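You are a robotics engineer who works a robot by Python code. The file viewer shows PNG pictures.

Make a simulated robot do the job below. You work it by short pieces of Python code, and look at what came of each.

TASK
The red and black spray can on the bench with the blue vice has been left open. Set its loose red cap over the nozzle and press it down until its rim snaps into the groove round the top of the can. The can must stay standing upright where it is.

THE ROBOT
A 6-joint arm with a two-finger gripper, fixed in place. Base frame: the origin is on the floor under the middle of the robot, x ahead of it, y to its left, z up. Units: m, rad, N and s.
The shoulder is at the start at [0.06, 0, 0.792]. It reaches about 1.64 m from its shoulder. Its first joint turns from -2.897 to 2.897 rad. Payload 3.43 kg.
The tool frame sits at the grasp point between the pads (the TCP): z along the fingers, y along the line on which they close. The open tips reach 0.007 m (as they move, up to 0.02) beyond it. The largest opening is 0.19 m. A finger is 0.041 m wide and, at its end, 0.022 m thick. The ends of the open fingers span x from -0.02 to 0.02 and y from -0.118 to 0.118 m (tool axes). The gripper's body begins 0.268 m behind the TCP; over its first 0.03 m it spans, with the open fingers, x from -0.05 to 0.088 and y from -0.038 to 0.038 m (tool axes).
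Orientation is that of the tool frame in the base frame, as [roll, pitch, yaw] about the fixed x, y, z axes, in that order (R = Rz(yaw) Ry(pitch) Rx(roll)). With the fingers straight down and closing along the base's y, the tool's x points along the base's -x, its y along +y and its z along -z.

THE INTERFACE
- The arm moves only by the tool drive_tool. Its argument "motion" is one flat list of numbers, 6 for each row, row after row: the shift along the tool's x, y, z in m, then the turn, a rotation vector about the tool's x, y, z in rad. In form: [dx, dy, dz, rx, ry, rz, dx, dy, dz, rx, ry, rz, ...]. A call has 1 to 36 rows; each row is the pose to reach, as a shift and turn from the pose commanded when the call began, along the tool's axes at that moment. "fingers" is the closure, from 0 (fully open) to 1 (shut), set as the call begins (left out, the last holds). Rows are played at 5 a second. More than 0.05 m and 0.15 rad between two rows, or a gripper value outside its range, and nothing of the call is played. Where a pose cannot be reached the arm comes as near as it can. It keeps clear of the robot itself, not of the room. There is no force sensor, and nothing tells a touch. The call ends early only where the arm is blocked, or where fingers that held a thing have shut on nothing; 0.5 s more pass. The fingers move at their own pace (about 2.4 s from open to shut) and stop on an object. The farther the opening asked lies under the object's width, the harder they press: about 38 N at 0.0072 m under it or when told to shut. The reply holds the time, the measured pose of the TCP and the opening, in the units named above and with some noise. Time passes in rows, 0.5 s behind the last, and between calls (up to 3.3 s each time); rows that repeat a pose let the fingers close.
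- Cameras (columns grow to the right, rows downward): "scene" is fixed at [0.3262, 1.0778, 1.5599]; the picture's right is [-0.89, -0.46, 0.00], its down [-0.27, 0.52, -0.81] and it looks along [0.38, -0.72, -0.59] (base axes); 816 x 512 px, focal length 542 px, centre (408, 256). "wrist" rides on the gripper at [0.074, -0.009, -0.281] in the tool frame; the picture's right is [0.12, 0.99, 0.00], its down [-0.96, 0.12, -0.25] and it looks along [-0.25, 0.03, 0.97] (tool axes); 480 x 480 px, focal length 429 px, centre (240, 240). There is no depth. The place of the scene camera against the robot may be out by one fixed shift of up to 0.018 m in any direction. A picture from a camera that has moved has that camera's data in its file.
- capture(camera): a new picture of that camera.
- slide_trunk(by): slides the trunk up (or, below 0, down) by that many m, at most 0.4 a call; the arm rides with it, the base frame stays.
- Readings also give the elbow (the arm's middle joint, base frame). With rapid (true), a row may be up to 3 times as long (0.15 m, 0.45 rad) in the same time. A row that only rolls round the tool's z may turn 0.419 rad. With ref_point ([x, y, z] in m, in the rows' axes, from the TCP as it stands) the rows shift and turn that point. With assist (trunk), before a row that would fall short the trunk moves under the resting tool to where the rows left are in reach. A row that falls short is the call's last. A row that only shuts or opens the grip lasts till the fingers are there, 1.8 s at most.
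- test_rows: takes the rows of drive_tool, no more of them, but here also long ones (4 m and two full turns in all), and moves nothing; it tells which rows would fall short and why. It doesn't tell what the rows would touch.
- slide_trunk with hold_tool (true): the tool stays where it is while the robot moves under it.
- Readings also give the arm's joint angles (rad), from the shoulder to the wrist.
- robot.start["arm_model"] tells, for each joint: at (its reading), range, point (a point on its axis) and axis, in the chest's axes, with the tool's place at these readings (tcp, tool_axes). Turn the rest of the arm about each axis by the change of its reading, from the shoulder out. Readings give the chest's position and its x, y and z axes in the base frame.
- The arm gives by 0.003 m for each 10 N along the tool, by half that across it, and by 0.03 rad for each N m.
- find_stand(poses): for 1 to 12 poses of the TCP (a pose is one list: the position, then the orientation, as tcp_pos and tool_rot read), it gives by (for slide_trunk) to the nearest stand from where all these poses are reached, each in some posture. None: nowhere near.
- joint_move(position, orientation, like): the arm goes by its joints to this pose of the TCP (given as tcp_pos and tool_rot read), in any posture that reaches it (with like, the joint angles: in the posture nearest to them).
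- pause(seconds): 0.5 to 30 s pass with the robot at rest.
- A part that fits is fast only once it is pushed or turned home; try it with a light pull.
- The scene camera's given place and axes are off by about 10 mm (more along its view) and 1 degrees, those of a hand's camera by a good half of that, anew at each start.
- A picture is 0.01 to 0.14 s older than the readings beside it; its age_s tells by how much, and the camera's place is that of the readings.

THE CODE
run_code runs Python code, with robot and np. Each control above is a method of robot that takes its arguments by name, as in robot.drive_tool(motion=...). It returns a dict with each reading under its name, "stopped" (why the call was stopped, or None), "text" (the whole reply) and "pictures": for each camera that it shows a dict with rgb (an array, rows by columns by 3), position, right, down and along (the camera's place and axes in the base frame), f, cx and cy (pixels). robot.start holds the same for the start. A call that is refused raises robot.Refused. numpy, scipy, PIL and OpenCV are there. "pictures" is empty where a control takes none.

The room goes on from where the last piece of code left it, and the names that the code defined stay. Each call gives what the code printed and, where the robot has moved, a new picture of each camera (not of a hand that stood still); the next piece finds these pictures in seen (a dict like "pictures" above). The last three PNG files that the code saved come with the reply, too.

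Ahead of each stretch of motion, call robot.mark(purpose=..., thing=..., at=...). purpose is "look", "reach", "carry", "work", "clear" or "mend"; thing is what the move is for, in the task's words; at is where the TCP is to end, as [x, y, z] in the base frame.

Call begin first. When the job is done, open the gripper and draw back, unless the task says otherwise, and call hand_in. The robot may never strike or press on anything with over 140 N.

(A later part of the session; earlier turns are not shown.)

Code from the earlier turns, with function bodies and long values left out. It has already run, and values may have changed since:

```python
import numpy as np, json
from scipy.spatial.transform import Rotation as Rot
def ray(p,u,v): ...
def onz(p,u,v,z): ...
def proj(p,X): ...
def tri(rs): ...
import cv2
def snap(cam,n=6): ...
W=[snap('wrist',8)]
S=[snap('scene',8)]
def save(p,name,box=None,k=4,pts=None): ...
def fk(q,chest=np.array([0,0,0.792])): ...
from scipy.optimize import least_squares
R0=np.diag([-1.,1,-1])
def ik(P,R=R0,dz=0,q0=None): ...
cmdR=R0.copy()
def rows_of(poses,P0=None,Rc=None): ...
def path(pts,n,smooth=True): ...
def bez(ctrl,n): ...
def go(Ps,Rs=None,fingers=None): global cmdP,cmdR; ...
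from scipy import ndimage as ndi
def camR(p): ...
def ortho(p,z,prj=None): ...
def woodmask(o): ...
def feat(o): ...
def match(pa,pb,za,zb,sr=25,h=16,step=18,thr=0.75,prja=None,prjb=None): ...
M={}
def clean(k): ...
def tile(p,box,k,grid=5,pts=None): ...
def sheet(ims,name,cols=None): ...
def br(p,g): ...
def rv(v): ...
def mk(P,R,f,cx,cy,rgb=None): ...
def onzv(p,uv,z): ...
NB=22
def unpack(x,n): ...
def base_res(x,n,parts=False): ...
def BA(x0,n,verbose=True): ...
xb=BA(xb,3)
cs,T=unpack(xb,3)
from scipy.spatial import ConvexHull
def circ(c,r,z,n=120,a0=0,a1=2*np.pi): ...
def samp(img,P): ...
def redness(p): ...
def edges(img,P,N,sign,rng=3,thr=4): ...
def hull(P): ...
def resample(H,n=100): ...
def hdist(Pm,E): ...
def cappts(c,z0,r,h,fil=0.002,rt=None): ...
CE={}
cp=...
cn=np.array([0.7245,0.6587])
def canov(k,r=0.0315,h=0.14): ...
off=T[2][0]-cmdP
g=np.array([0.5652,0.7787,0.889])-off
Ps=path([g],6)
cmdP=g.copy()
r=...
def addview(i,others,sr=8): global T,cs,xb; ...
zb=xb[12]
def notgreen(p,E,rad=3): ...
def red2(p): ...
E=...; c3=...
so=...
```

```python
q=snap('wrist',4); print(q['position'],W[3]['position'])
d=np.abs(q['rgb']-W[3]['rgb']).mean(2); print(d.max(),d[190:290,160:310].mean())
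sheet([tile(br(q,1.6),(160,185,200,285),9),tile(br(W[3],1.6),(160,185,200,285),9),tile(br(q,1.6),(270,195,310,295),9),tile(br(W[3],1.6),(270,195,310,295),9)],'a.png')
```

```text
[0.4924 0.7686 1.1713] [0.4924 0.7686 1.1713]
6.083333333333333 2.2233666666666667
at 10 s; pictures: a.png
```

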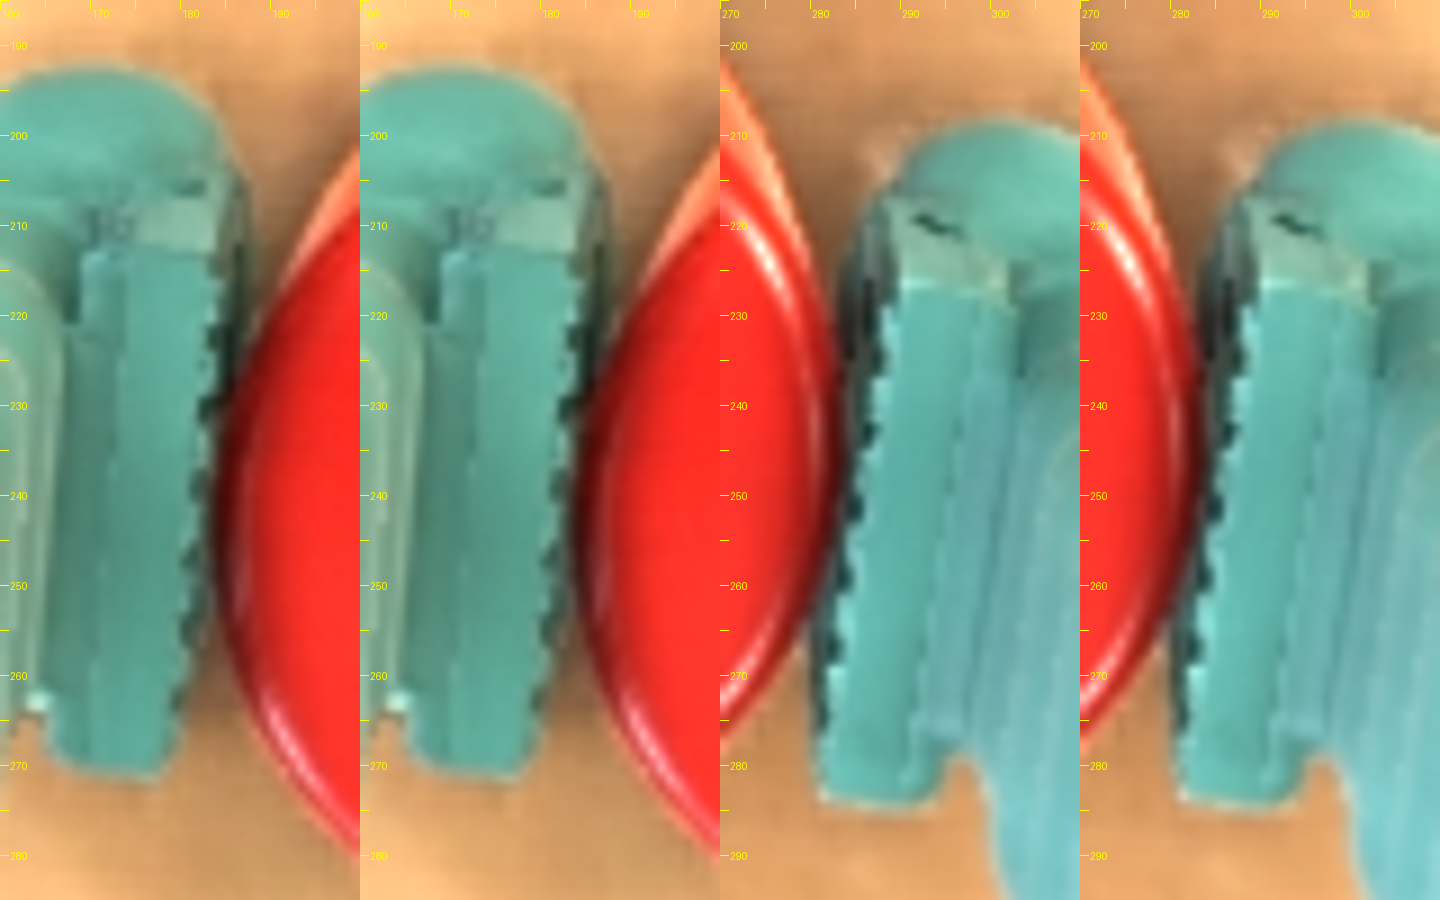

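```python
nz=tri([ray(cs['s'],282.5,327.3),ray(cs[1],258.5,335.8)])[0]; print(nz)
t=np.array([nz[0],nz[1],nz[2]+0.0305+0.015])-np.array([0.0003,0.0008,0])
Ps=bez([[cmdP[0],cmdP[1],1.09],[0.61,0.745,1.115],t],15)
for P in Ps: print(P, 'dist to can',round(np.linalg.norm(P[:2]-nz[:2]),3),'rim over nozzle',round(P[2]-0.0305-nz[2],3))
print(robot.test_rows(motion=rows_of([(P,cmdR) for P in Ps]))['text'])
robot.mark(purpose='carry',thing='red cap',at=[float(x) for x in t])
r=go(Ps)
save(W[-1],'a.png',(120,140,360,340),4)
save(S[-1],'b.png',(220,250,360,440),5)
```

```text
[0.7246 0.6585 1.0364]
[0.5655 0.7772 0.8934] dist to can 0.199 rim over nozzle -0.174
[0.5656 0.7771 0.9048] dist to can 0.198 rim over nozzle -0.162
[0.5659 0.7768 0.9233] dist to can 0.198 rim over nozzle -0.144
[0.567  0.776  0.9479] dist to can 0.197 rim over nozzle -0.119
[0.5695 0.7742 0.9777] dist to can 0.194 rim over nozzle -0.089
[0.5746 0.7705 1.0108] dist to can 0.187 rim over nozzle -0.056
[0.5845 0.7632 1.0447] dist to can 0.175 rim over nozzle -0.022
[0.6025 0.7498 1.0738] dist to can 0.152 rim over nozzle 0.007
[0.6281 0.7306 1.09  ] dist to can 0.121 rim over nozzle 0.023
[0.6548 0.7105 1.0941] dist to can 0.087 rim over nozzle 0.027
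[0.6785 0.6925 1.0923] dist to can 0.057 rim over nozzle 0.025
[0.698  0.6777 1.0887] dist to can 0.033 rim over nozzle 0.022
[0.7124 0.6667 1.0852] dist to can 0.015 rim over nozzle 0.018
[0.7213 0.6599 1.0827] dist to can 0.004 rim over nozzle 0.016
[0.7243 0.6577 1.0819] dist to can 0.001 rim over nozzle 0.015
every row is in reach
clock: 13.5
tcp_pos: [0.7233, 0.6575, 1.0815]
tool_rot: [-3.141, -0.003, 3.141]
gripper_width: 0.0668
joint angles: [-0.78, 0.607, 0.0, 0.759, 0.002, 1.777, 0.78]
elbow: [0.3736, 0.3124, 1.3434]
joints allow a turn about the tool's z of: [2.094, -3.665]
trunk travel left (down, up): [-0.167, 0.073]
chest position: [-0.0008, 0.0011, 0.7919]
chest axes: [[1.0, 0.0, -0.0002], [0.0, 1.0, -0.0003], [0.0002, 0.0003, 1.0]]
stopped: None  meas-cmd mm [-1.  -0.2 -0.4]
at 14 s; pictures: scene, wrist, a.png, b.png
```

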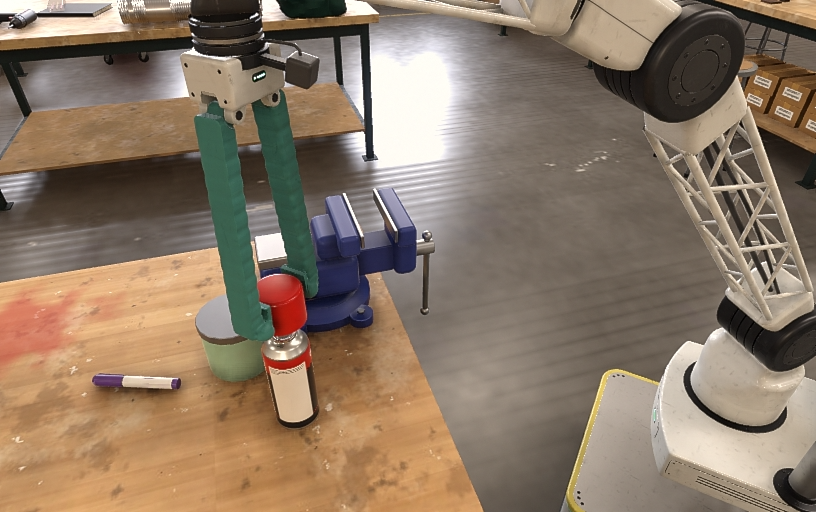

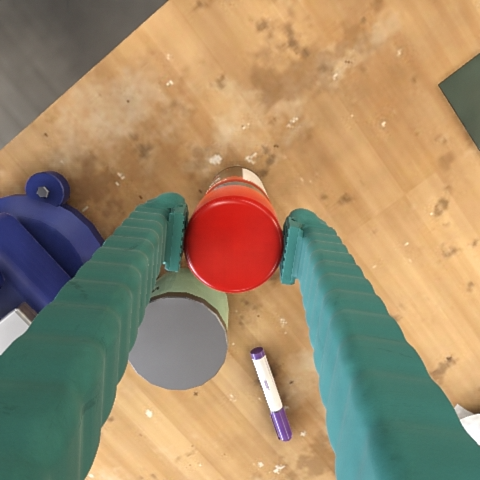

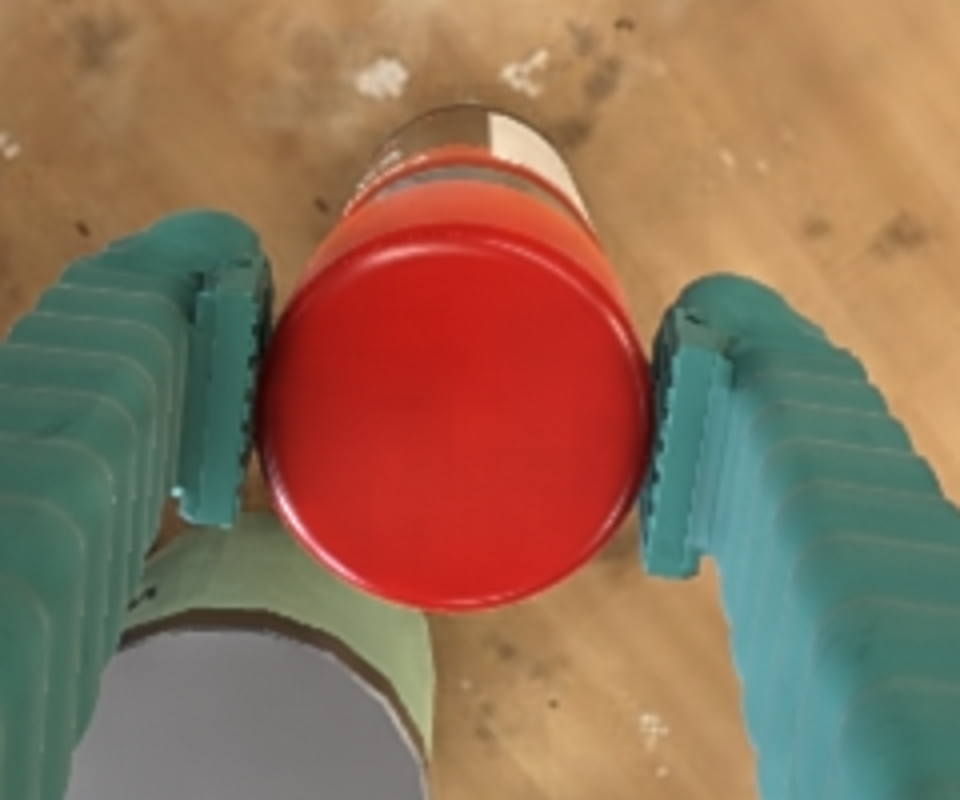

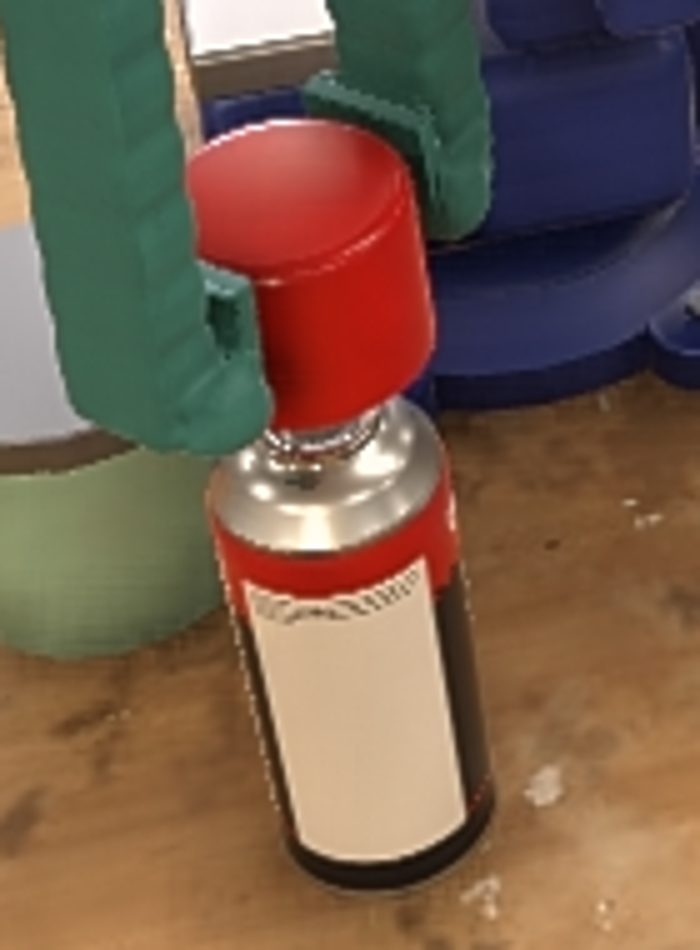

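```python
addview(4,[1,2,3,'s']); zb=xb[12]
def sview(i): q=dict(cs['s']); q['rgb']=S[i]['rgb']; return q
nz=tri([ray(cs['s'],282.5,327.3),ray(cs[1],258.5,335.8)])[0]; print('nozzle',nz)
# shoulder line (red / silver) of the can
def arc(cam,c,r,z,half,n=50):
    a=np.arctan2(*(cam['position'][:2]-c[:2])[::-1]); X=circ(c,r,z,n,a-half,a+half); P=proj(cam,X)
    Tn=np.gradient(P,axis=0); N=np.stack([Tn[:,1],-Tn[:,0]],1); N/=np.linalg.norm(N,axis=1)[:,None]
    if ((P-proj(cam,np.r_[c[:2],z]))*N).sum()<0: N=-N
    return P,N
def rg(p): a=np.array(p['rgb'],float); return a[...,0]-a[...,1]
sh=np.array([nz[0],nz[1],0.032,zb+0.145]); SE={}
for it in range(2):
    for k,half in [(1,1.3),('s',1.3),(4,0.6)]:
        P,N=arc(cs[k],sh,sh[2],sh[3],half); SE[k]=edges(rg(cs[k]),P,N,1,rng=2)
    so=least_squares(lambda x:np.concatenate([hdist(proj(cs[k],circ(x,x[2],x[3])),SE[k]) for k in SE]),sh,loss='soft_l1',f_scale=0.3,x_scale=0.001); sh=so.x
print('shoulder',sh,sh[3]-zb,so.fun.std(),[len(e) for e in SE.values()])
# cap in hand
s4=sview(4); rim=T[4][0]+T[4][1]@np.array([0,0,0.0305]); print('rim pred',rim)
x=np.r_[rim,0.0318,0.050]
for it in range(3):
    P,N=resample(hull(proj(s4,cappts(x[:2],x[2],x[3],x[4]))),140); Es=notgreen(s4,edges(rg(s4),P,N,-1,rng=2.5),1); Es=Es[(Es[:,0]>277)|(Es[:,1]<281)]
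    P,N=resample(hull(proj(cs[4],cappts(x[:2],x[2],x[3],x[4]))),160); Ew=notgreen(cs[4],edges(red2(cs[4]),P,N,-1,rng=2))
    so=least_squares(lambda x:np.r_[hdist(proj(s4,cappts(x[:2],x[2],x[3],x[4])),Es),hdist(proj(cs[4],cappts(x[:2],x[2],x[3],x[4])),Ew)],x,loss='soft_l1',f_scale=0.3,x_scale=0.001); x=so.x
print('cap',x,so.fun.std(),len(Es),len(Ew)); cap4=x
print('shift of outline in hand, px',hdist(CE[3],Ew[Ew[:,1]>275]).mean(),hdist(CE[3],Ew[Ew[:,1]<188]).mean())
sheet([tile(cs[4],(175,155,295,300),6,pts=[(Ew,'yellow'),(SE[4],'cyan'),(proj(cs[4],circ(sh,0.0318,zb,60)),'lime')]),tile(s4,(245,265,325,375),8,pts=[(Es,'yellow'),(SE['s'],'cyan'),(proj(s4,circ(sh,x[3],x[2],60)),'lime')])],'a.png')
```

```text
(4, 1) 136 136 [0.0576 0.0542]
(4, 2) 38 38 [0.0819 0.1131]
(4, 3) 17 17 [0.0728 0.0588]
(4, 's') 143 143 [0.0444 0.0458]
base [-0.004   0.005   0.0032  0.0001 -0.0009 -0.0029  0.0109 -0.0364 -0.0218 -0.0096  0.0003 -0.0028  0.8595  0.0184  0.0868 -0.0334  0.0551 -0.0267 -0.0004
 -0.0054 -0.     -0.    ]
tcp [0.7238 0.6582 1.082 ] tcp-cmd [-0.0005  0.0005  0.0001] rot [ 0.0004  0.0016 -0.0004]
nozzle [0.7247 0.6583 1.0363]
shoulder [0.7246 0.6585 0.0306 1.0037] 0.14417223948271285 0.11552498212511103 [50, 50, 50]
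rim pred [0.7237 0.6582 1.0515]
cap [0.7235 0.6578 1.0516 0.032  0.0499] 0.4415079717372192 86 111
shift of outline in hand, px 0.11783878667681573 0.08181236745435096
at 14 s; pictures: a.png
```

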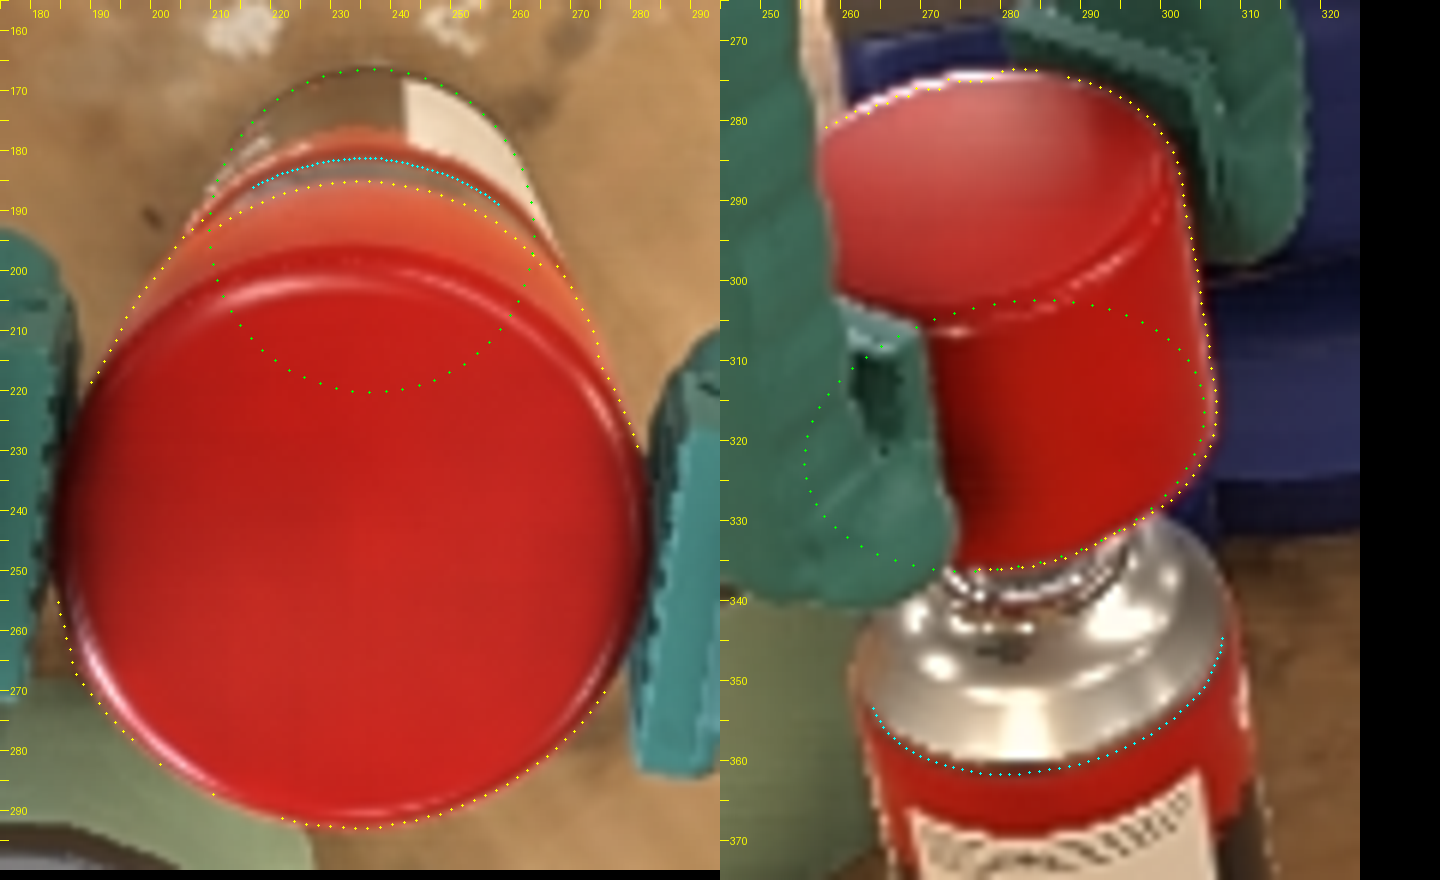

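```python
t=cmdP+np.array([0.0009,0.0006,1.0105-1.0515])
robot.mark(purpose='carry',thing='red cap',at=[float(x) for x in t])
r=go(bez([[t[0],t[1],cmdP[2]-0.01],t],7))
addview(5,[1,4,'s']); zb=xb[12]
def capfit(i,guess=None,show=True):
    sv=sview(i); rim=T[i][0]+T[i][1]@np.array([0,0,0.0305]) if guess is None else np.array(guess); print('rim guess',rim)
    x=rim.copy(); r_,h_=0.032,0.0499
    for it in range(3):
        P,N=resample(hull(proj(sv,cappts(x[:2],x[2],r_,h_))),140); vb=proj(sv,x)[0,1]-8
        Es=notgreen(sv,edges(rg(sv),P[P[:,1]<vb],N[P[:,1]<vb],-1,rng=2.5),1); vt=proj(sv,x+[0,0,h_])[0]
        Es=Es[(Es[:,0]>vt[0])|(Es[:,1]<vt[1]-9)]
        P,N=resample(hull(proj(cs[i],cappts(x[:2],x[2],r_,h_))),160); k=P[:,1]>proj(cs[i],x+[0,0,h_])[0,1]-28
        Ew=notgreen(cs[i],edges(red2(cs[i]),P[k],N[k],-1,rng=2.5))
        so=least_squares(lambda x:np.r_[hdist(proj(sv,cappts(x[:2],x[2],r_,h_)),Es),hdist(proj(cs[i],cappts(x[:2],x[2],r_,h_)),Ew)],x,loss='soft_l1',f_scale=0.3,x_scale=0.001); x=so.x
    print('cap rim',x,'rel. shoulder mm',((x-sh[[0,1,3]])*1000).round(1),'res',so.fun.std().round(2),len(Es),len(Ew),'in tool',T[i][1].T@(x-T[i][0]))
    if show:
        sheet([tile(cs[i],(175,155,295,305),6,pts=[(Ew,'yellow'),(proj(cs[i],circ(sh,0.0318,zb,40)),'lime')]),tile(sv,(242,285,332,435),7,pts=[(Es[::2],'yellow'),(SE['s'][::7],'cyan'),(proj(sv,circ(sh,0.0318,zb,30)),'lime')])],'a.png')
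    return x
c5=capfit(5)
```

```text
clock: 15.3
tcp_pos: [0.7235, 0.659, 1.0398]
tool_rot: [-3.141, -0.002, 3.141]
gripper_width: 0.0668
joint angles: [-0.782, 0.586, 0.0, 0.881, 0.0, 1.676, 0.782]
elbow: [0.3664, 0.3046, 1.354]
joints allow a turn about the tool's z of: [2.094, -3.665]
trunk travel left (down, up): [-0.167, 0.073]
chest position: [-0.0008, 0.0011, 0.7919]
chest axes: [[1.0, 0.0, -0.0001], [0.0, 1.0, -0.0004], [0.0001, 0.0004, 1.0]]
stopped: None  meas-cmd mm [-1.7  0.7 -1.1]
(5, 1) 131 130 [0.0486 0.0495]
(5, 4) 192 191 [0.0424 0.0418]
(5, 's') 123 123 [0.0572 0.0539]
base [-0.0039  0.0049  0.0032 -0.0001 -0.0009 -0.0029  0.0109 -0.0364 -0.0217 -0.0097  0.0003 -0.0029  0.8596  0.0184  0.0868 -0.0333  0.0551 -0.0266 -0.0002
 -0.0052  0.     -0.    ]
tcp [0.7244 0.6592 1.041 ] tcp-cmd [-0.0008  0.001   0.0001] rot [-0.0009  0.0004 -0.0004]
rim guess [0.7244 0.6592 1.0105]
cap rim [0.7241 0.6587 1.011 ] rel. shoulder mm [-0.5  0.1  7.3] res 0.39 54 65 in tool [ 0.0003 -0.0005  0.03  ]
at 15 s; pictures: scene, wrist, a.png
```

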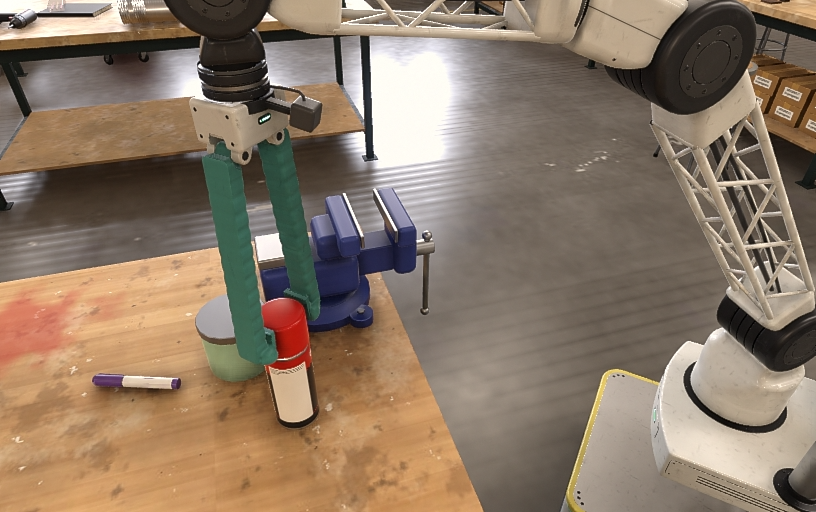

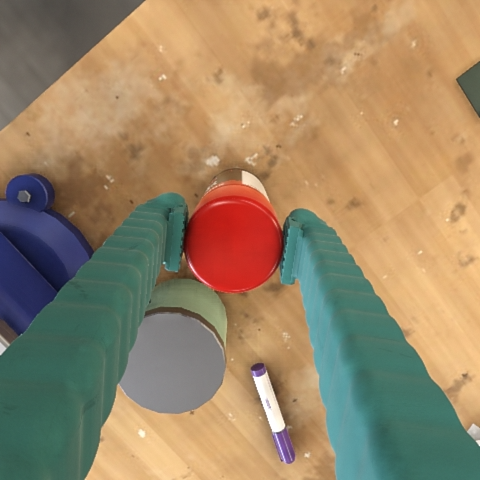

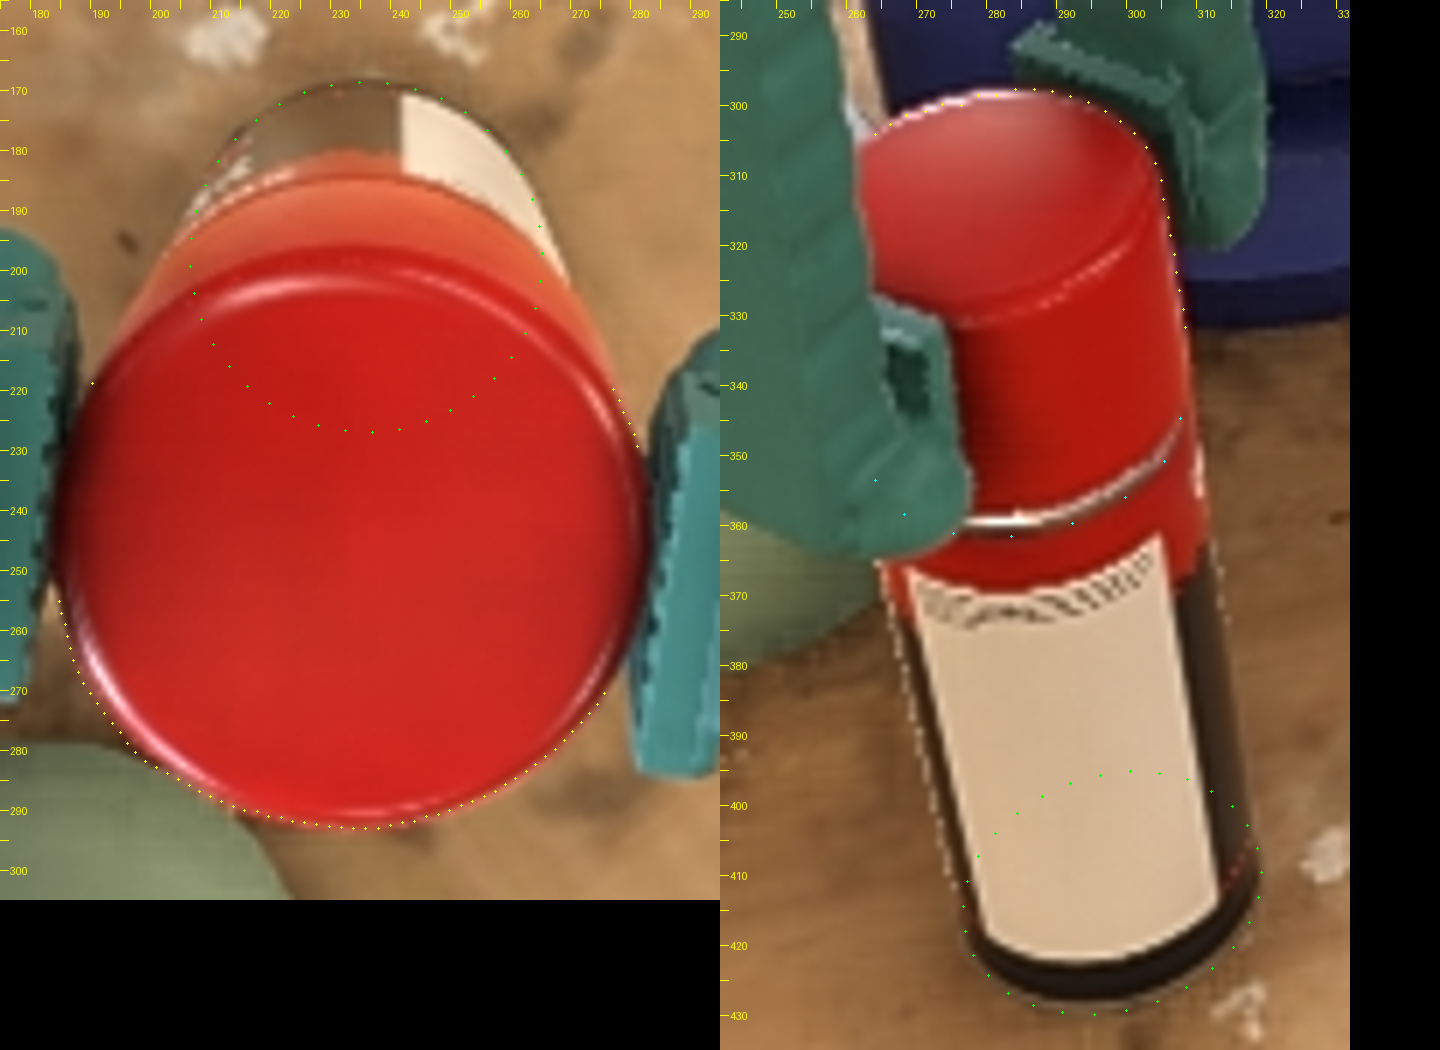

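```python
P5=cmdP.copy()
t=cmdP+np.array([0.0004,-0.0001,-0.018])
robot.mark(purpose='work',thing='red cap',at=[float(x) for x in t])
r=go(path([t],8))
addview(6,[1,5,'s'])
c6=capfit(6)
```

```text
clock: 17.2
tcp_pos: [0.7248, 0.6588, 1.0365]
tool_rot: [3.137, 0.0, -3.141]
gripper_width: 0.0668
joint angles: [-0.778, 0.583, 0.0, 0.899, 0.002, 1.658, 0.78]
elbow: [0.365, 0.302, 1.3573]
joints allow a turn about the tool's z of: [2.094, -3.665]
trunk travel left (down, up): [-0.167, 0.073]
chest position: [-0.0013, 0.0006, 0.7922]
chest axes: [[1.0, 0.0002, 0.0007], [-0.0002, 1.0, 0.0004], [-0.0007, -0.0004, 1.0]]
stopped: None  meas-cmd mm [-0.8  0.6 13.6]
(6, 1) 131 131 [0.1108 0.1569]
(6, 5) 207 203 [0.1993 0.2398]
(6, 's') 122 122 [0.0662 0.0595]
base [-0.0039  0.005   0.0032 -0.0001 -0.0011 -0.0029  0.0108 -0.0364 -0.0216 -0.0097  0.0002 -0.0029  0.8596  0.0184  0.0868 -0.0333  0.0551 -0.0266 -0.0001
 -0.0051  0.     -0.    ]
tcp [0.725  0.6587 1.0365] tcp-cmd [-0.0006  0.0005  0.0137] rot [ 0.0023 -0.0013 -0.0002]
rim guess [0.725  0.6587 1.006 ]
cap rim [0.7248 0.6581 1.0062] rel. shoulder mm [ 0.2 -0.4  2.5] res 0.43 50 67 in tool [ 0.0002 -0.0006  0.0304]
at 17 s; pictures: scene, wrist, a.png
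```

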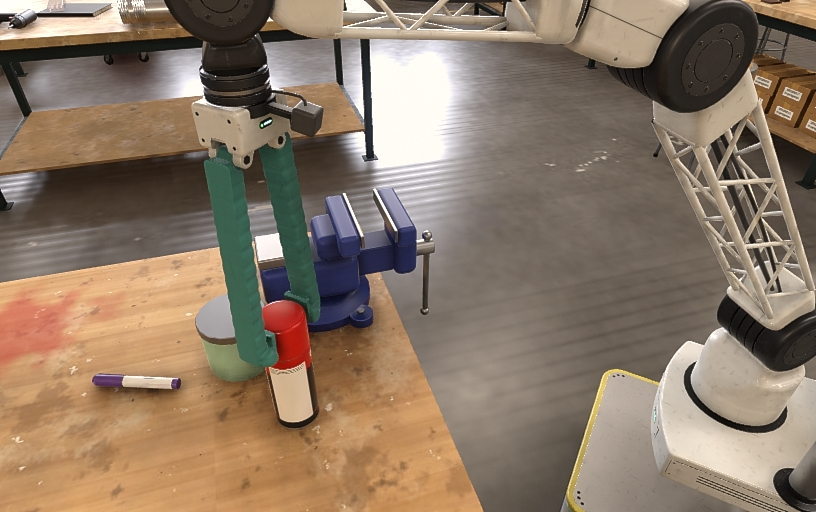

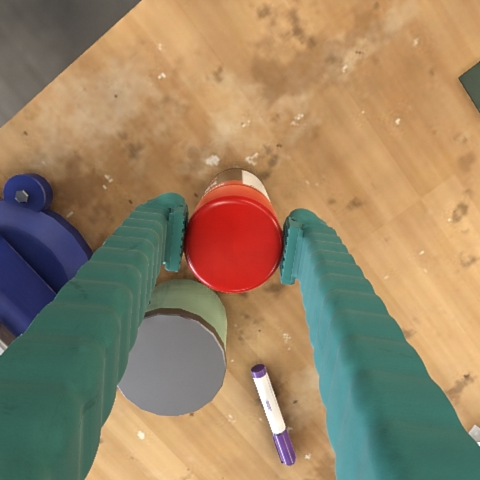

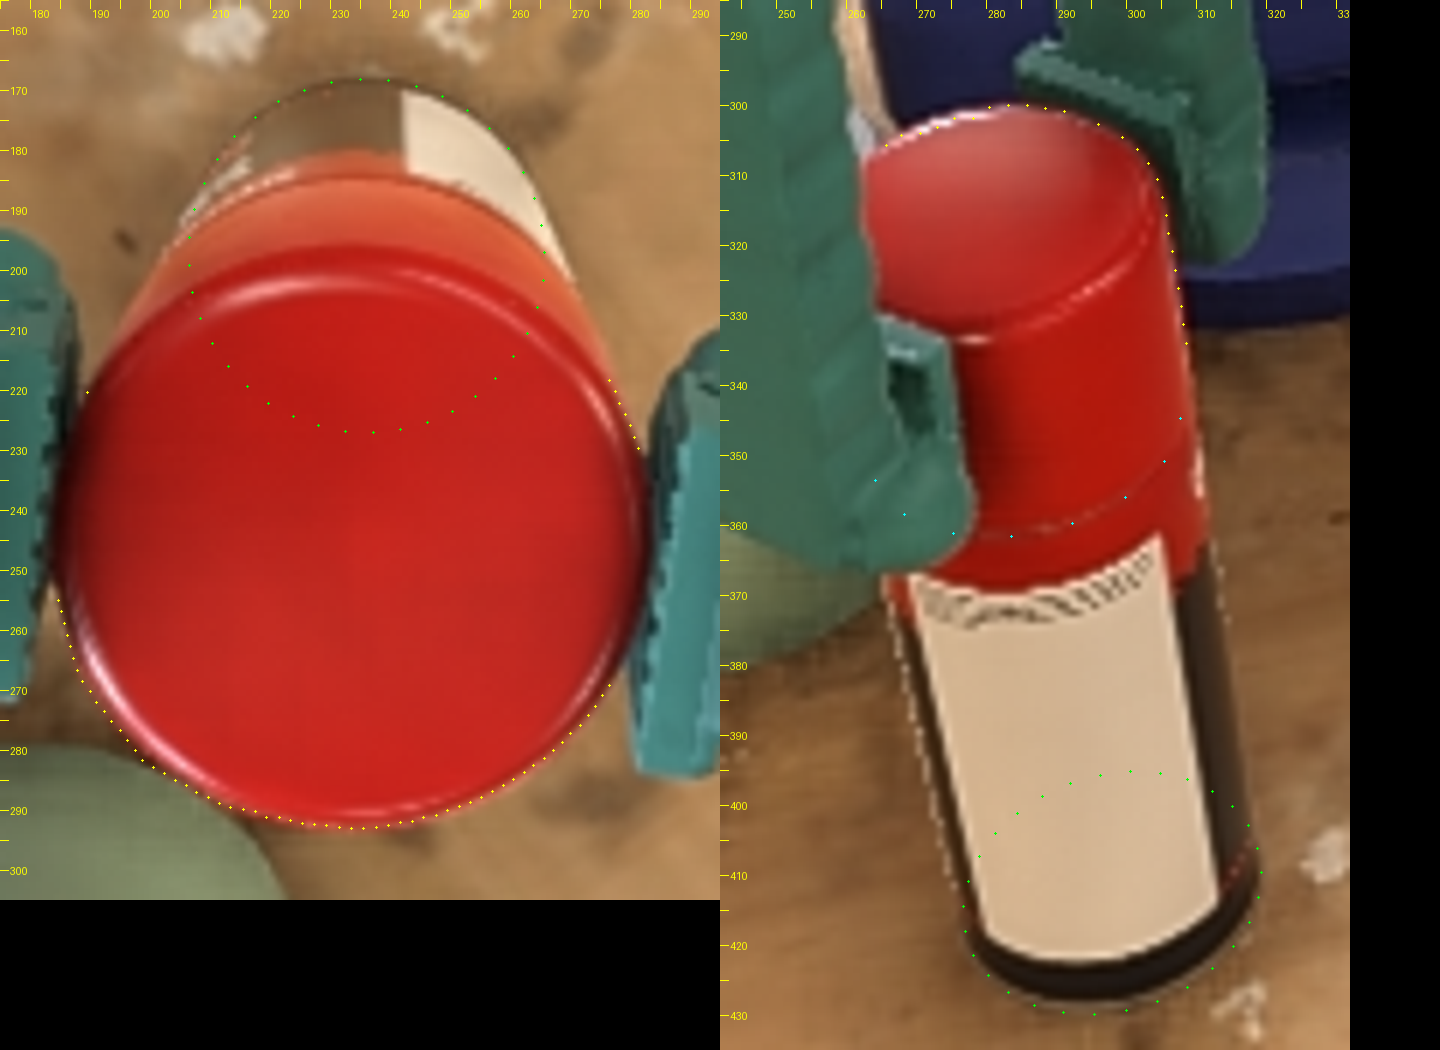

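```python
t=cmdP+np.array([0,0,-0.007])
robot.mark(purpose='work',thing='red cap',at=[float(x) for x in t])
r=go(path([t],4))
addview(7,[1,'s'])
c7=capfit(7)
sheet([tile(sview(i),(270,335,320,380),9) for i in (5,6,7)],'b.png')
```

```text
clock: 18.1
tcp_pos: [0.7245, 0.6583, 1.034]
tool_rot: [3.136, 0.004, -3.141]
gripper_width: 0.0668
joint angles: [-0.78, 0.579, 0.0, 0.909, 0.0, 1.648, 0.78]
elbow: [0.3622, 0.3001, 1.3572]
joints allow a turn about the tool's z of: [2.094, -3.665]
trunk travel left (down, up): [-0.167, 0.073]
chest position: [-0.0014, 0.0005, 0.7921]
chest axes: [[1.0, 0.0, 0.0008], [0.0, 1.0, 0.0005], [-0.0008, -0.0005, 1.0]]
stopped: None  meas-cmd mm [-1.1  0.1 18.1]
(7, 1) 132 131 [0.1132 0.1452]
(7, 's') 122 122 [0.0774 0.0563]
base [-0.0039  0.005   0.0032 -0.     -0.0011 -0.0028  0.0107 -0.0363 -0.0216 -0.0098  0.0002 -0.0029  0.8594  0.0184  0.0868 -0.0333  0.0552 -0.0266  0.0001
 -0.0053 -0.     -0.    ]
tcp [0.7251 0.6586 1.0349] tcp-cmd [-0.0005  0.0004  0.019 ] rot [ 0.0046 -0.0049 -0.0004]
rim guess [0.7253 0.6587 1.0044]
cap rim [0.7248 0.658  1.0061] rel. shoulder mm [ 0.2 -0.5  2.4] res 0.43 51 64 in tool [ 0.0005 -0.0007  0.0287]
at 18 s; pictures: scene, wrist, a.png, b.png
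```

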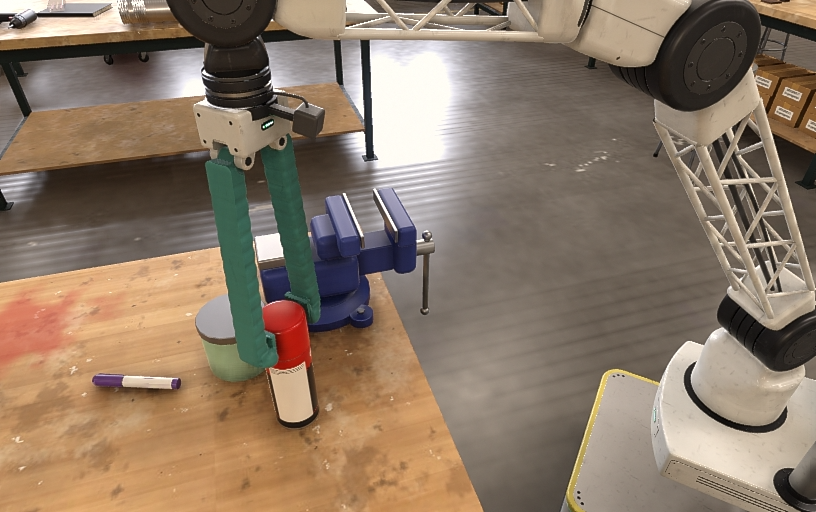

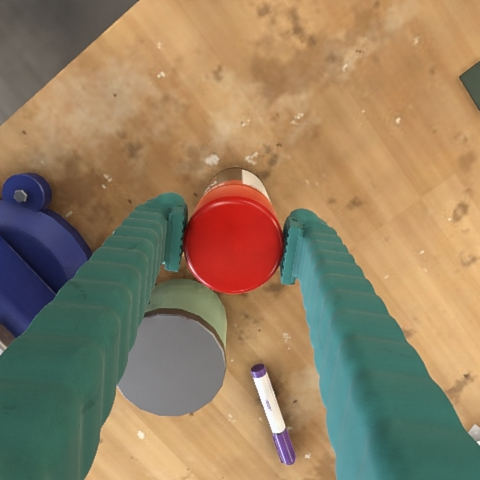

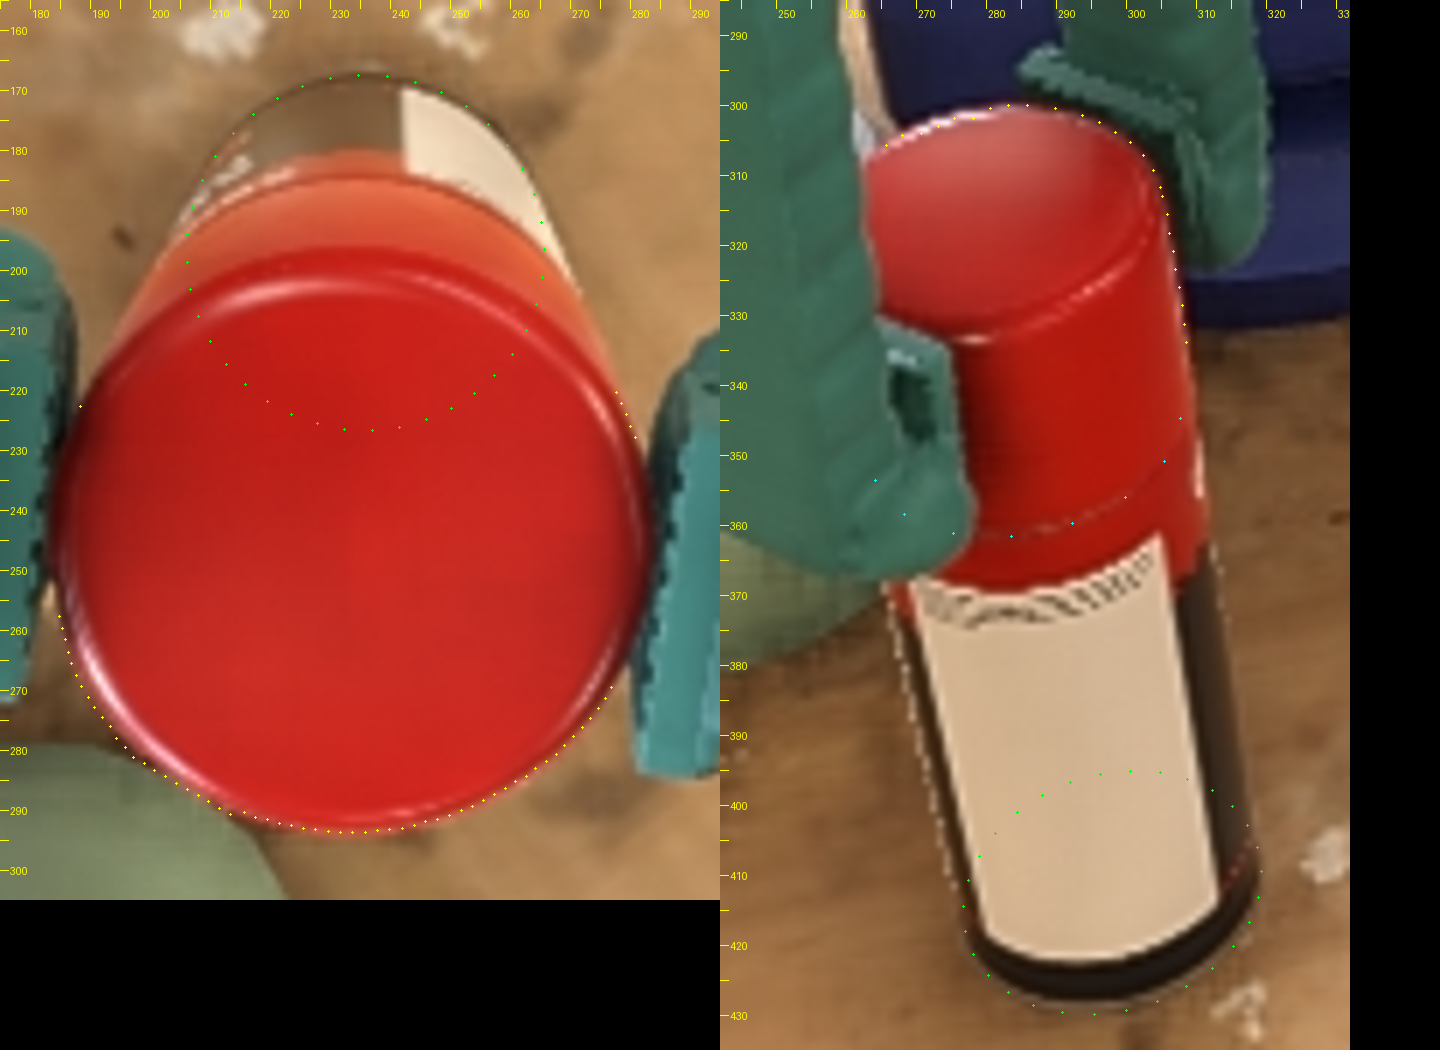

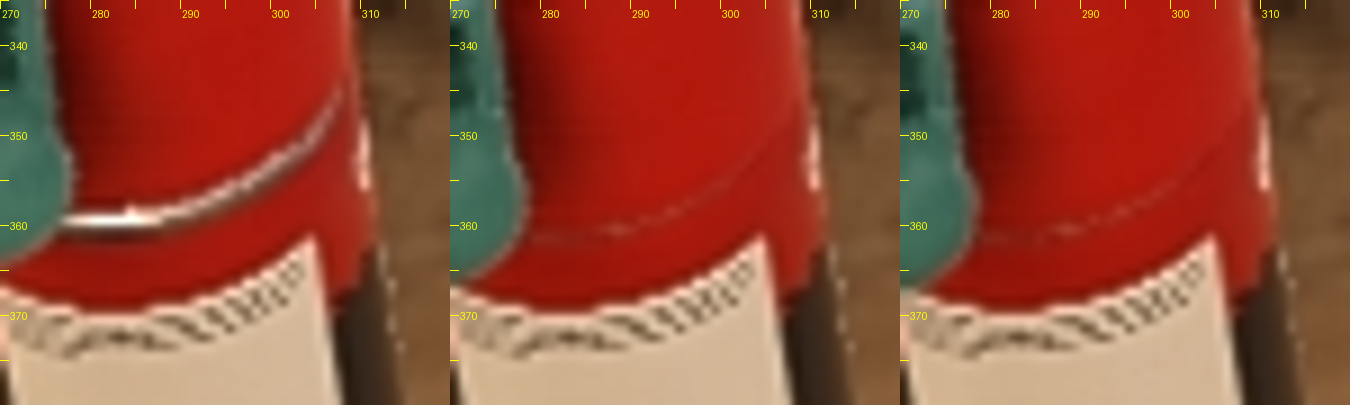

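```python
t=np.array([cmdP[0]+0.0002,cmdP[1]-0.0002,1.0349+0.0045])
robot.mark(purpose='work',thing='red cap',at=[float(x) for x in t])
r=go(path([t],7))
addview(8,[1,'s'])
c8=capfit(8)
def shift(a,b,box):
    A=np.array(a['rgb'],np.float32).mean(2)[box[1]:box[3],box[0]:box[2]].copy();B=np.array(b['rgb'],np.float32).mean(2)[box[1]:box[3],box[0]:box[2]].copy()
    cc,Wm=cv2.findTransformECC(A,B,np.eye(2,3,dtype=np.float32),cv2.MOTION_TRANSLATION,(3,100,1e-6),None,1); return Wm[:,2],cc
print('label shift px',shift(S[7],S[8],(283,360,308,380)),shift(S[7],S[8],(282,408,314,425)),' px per mm up',(proj(cs['s'],[0.70,0.68,0.991])-proj(cs['s'],[0.70,0.68,0.99])))
sheet([tile(sview(i),(255,325,330,437),7) for i in (7,8)],'b.png')
```

```text
clock: 19.7
tcp_pos: [0.726, 0.6573, 1.0382]
tool_rot: [3.141, 0.0, -3.142]
gripper_width: 0.0668
joint angles: [-0.78, 0.585, 0.0, 0.887, 0.0, 1.67, 0.78]
elbow: [0.3634, 0.3002, 1.3553]
joints allow a turn about the tool's z of: [2.094, -3.665]
trunk travel left (down, up): [-0.167, 0.073]
chest position: [-0.0008, 0.0011, 0.7918]
chest axes: [[1.0, -0.0002, -0.0001], [0.0002, 1.0, -0.0004], [0.0001, 0.0004, 1.0]]
stopped: None  meas-cmd mm [ 0.2 -0.7 -1.2]
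(8, 1) 129 129 [0.0559 0.0525]
(8, 's') 120 120 [0.0483 0.0424]
base [-0.004   0.005   0.0032  0.0003 -0.001  -0.0027  0.0107 -0.0362 -0.0215 -0.0098  0.0003 -0.0029  0.8593  0.0184  0.0868 -0.0333  0.0552 -0.0266  0.0001
 -0.0054  0.     -0.    ]
tcp [0.7255 0.6581 1.0387] tcp-cmd [-0.0003  0.0001 -0.0007] rot [ 0.      0.0004 -0.0001]
rim guess [0.7255 0.6581 1.0082]
cap rim [0.7253 0.6576 1.0104] rel. shoulder mm [ 0.7 -1.   6.7] res 0.44 50 65 in tool [ 0.0002 -0.0005  0.0283]
label shift px (array([ 0.1927, -3.0713], dtype=float32), 0.947664309402729) (array([ 0.0676, -2.2679], dtype=float32), 0.9746786947652176)  px per mm up [[-0.0945 -0.5133]]
at 20 s; pictures: scene, wrist, a.png, b.png
```

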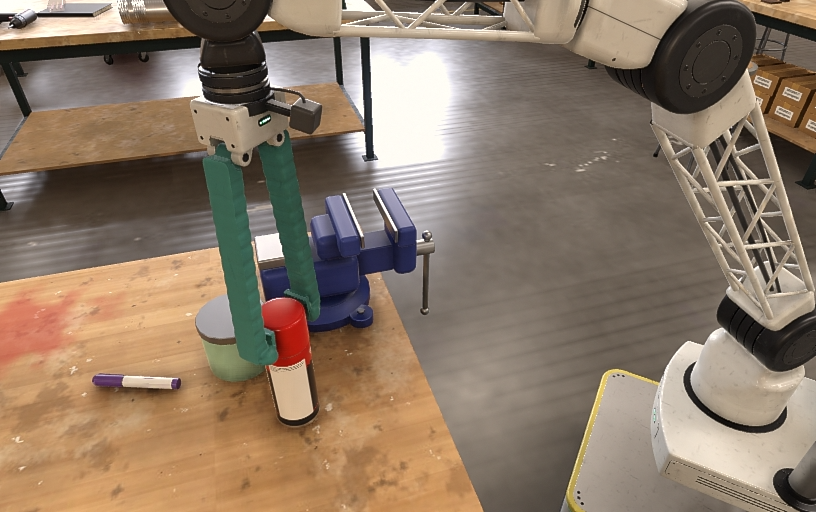

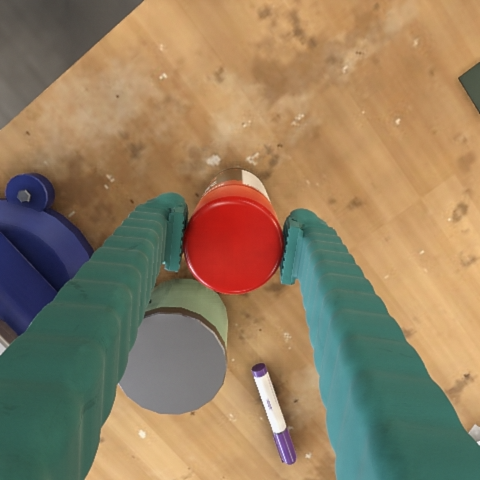

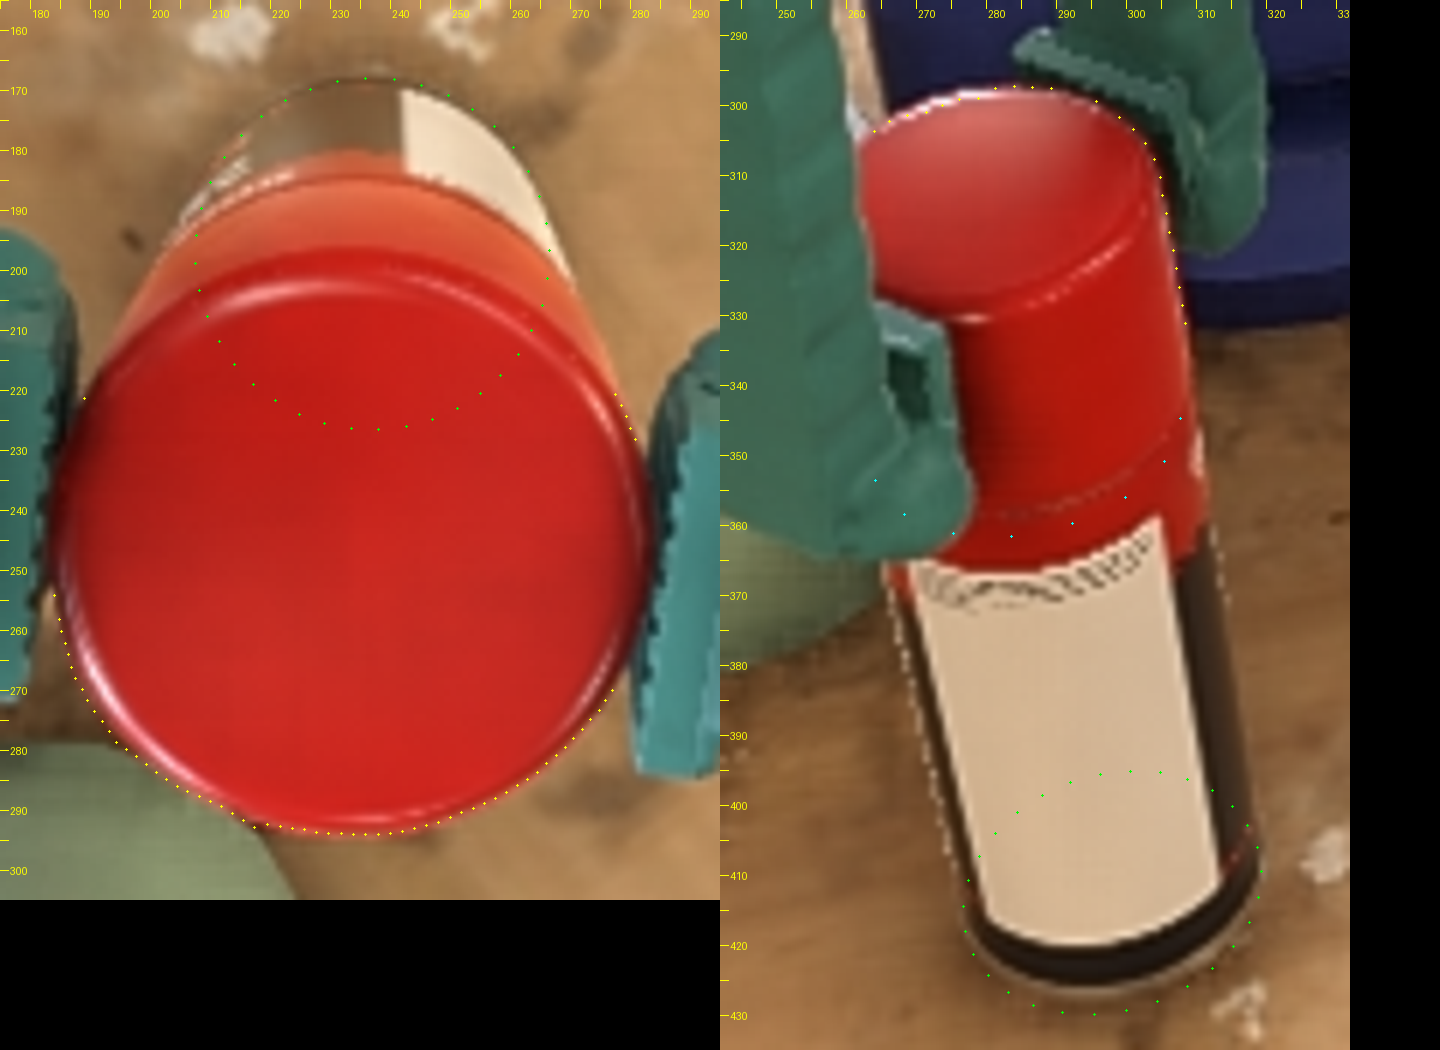

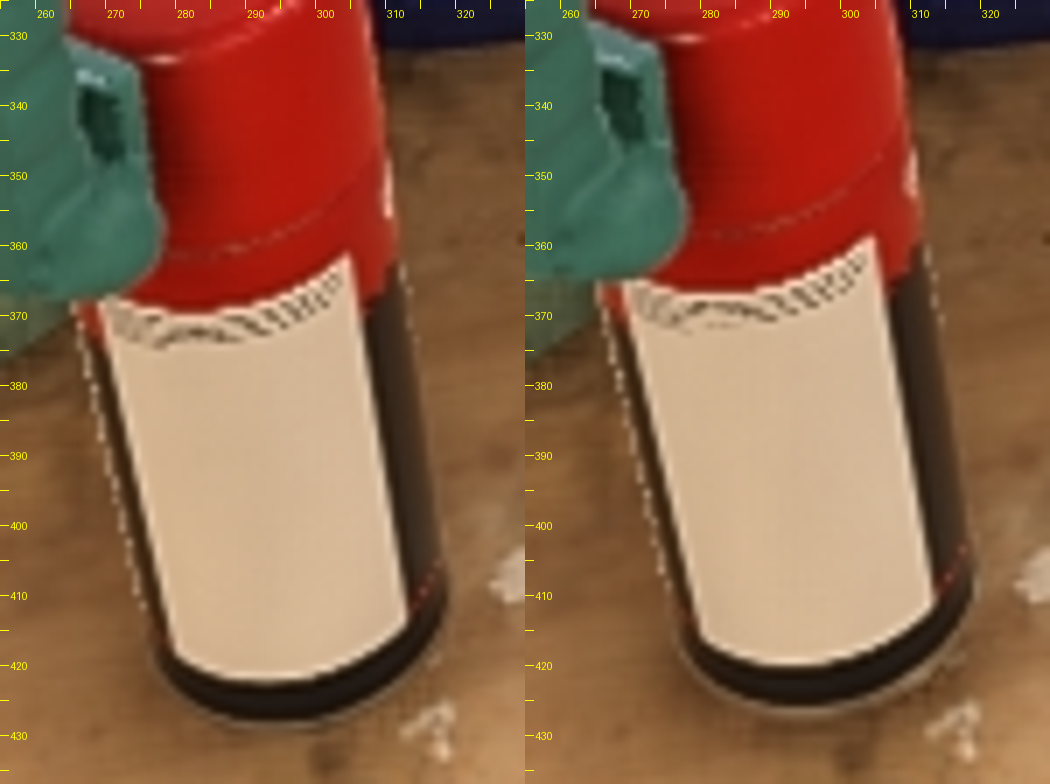

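```python
t=np.array([cmdP[0]-0.0003,cmdP[1]+0.0002,1.0333])
robot.mark(purpose='work',thing='spray can',at=[float(x) for x in t])
r=robot.drive_tool(motion=rows_of([(P,cmdR) for P in path([t],4)])); cmdP=t.copy(); print(r['tcp_pos'],r['stopped'])
end=np.array([0.63,0.60,1.17])
Ps=bez([[t[0],t[1],1.11],[t[0]-0.02,t[1]-0.005,1.14],end],11)
tr=robot.test_rows(motion=rows_of([(P,cmdR) for P in Ps]))['text']; print(tr); print(np.array(Ps))
robot.mark(purpose='clear',thing='red cap',at=[float(x) for x in end])
r=robot.drive_tool(motion=[0.0]*6,fingers=0.4); print(r['gripper_width'],r['stopped'])
if r['gripper_width']>0.1 and 'every row' in tr:
    r=go(Ps)
    sheet([tile(sview(i),(250,290,330,437),7) for i in (0,len(S)-1)],'a.png')
    save(W[-1],'b.png',(180,200,360,380),5)
    print('label shift px',shift(S[0],S[-1],(282,408,314,425)),shift(S[0],S[-1],(283,364,308,380)))
```

```text
[0.7245, 0.6579, 1.0339] None
every row is in reach
[[0.7255 0.6582 1.0373]
 [0.7252 0.6581 1.0488]
 [0.7238 0.6576 1.067 ]
 [0.7194 0.6558 1.0899]
 [0.7094 0.6508 1.114 ]
 [0.6929 0.6415 1.1342]
 [0.6738 0.6297 1.1486]
 [0.6561 0.618  1.1585]
 [0.642  0.6084 1.165 ]
 [0.6331 0.6022 1.1688]
 [0.63   0.6    1.17  ]]
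0.1136 None
clock: 24.5
tcp_pos: [0.6296, 0.5997, 1.1692]
tool_rot: [3.141, 0.0, -3.142]
gripper_width: 0.1136
joint angles: [-0.812, 0.435, 0.0, 0.892, -0.002, 1.815, 0.812]
elbow: [0.2972, 0.2458, 1.4161]
joints allow a turn about the tool's z of: [2.094, -3.665]
trunk travel left (down, up): [-0.167, 0.073]
chest position: [-0.0008, 0.001, 0.7919]
chest axes: [[1.0, 0.0, -0.0001], [0.0, 1.0, -0.0003], [0.0001, 0.0003, 1.0]]
stopped: None  meas-cmd mm [-0.4 -0.3 -0.8]
label shift px (array([ 0.4975, -0.3498], dtype=float32), 0.9715231582793329) (array([ 0.0968, -0.2059], dtype=float32), 0.8843636814710555)
at 24 s; pictures: scene, wrist, a.png, b.png
```

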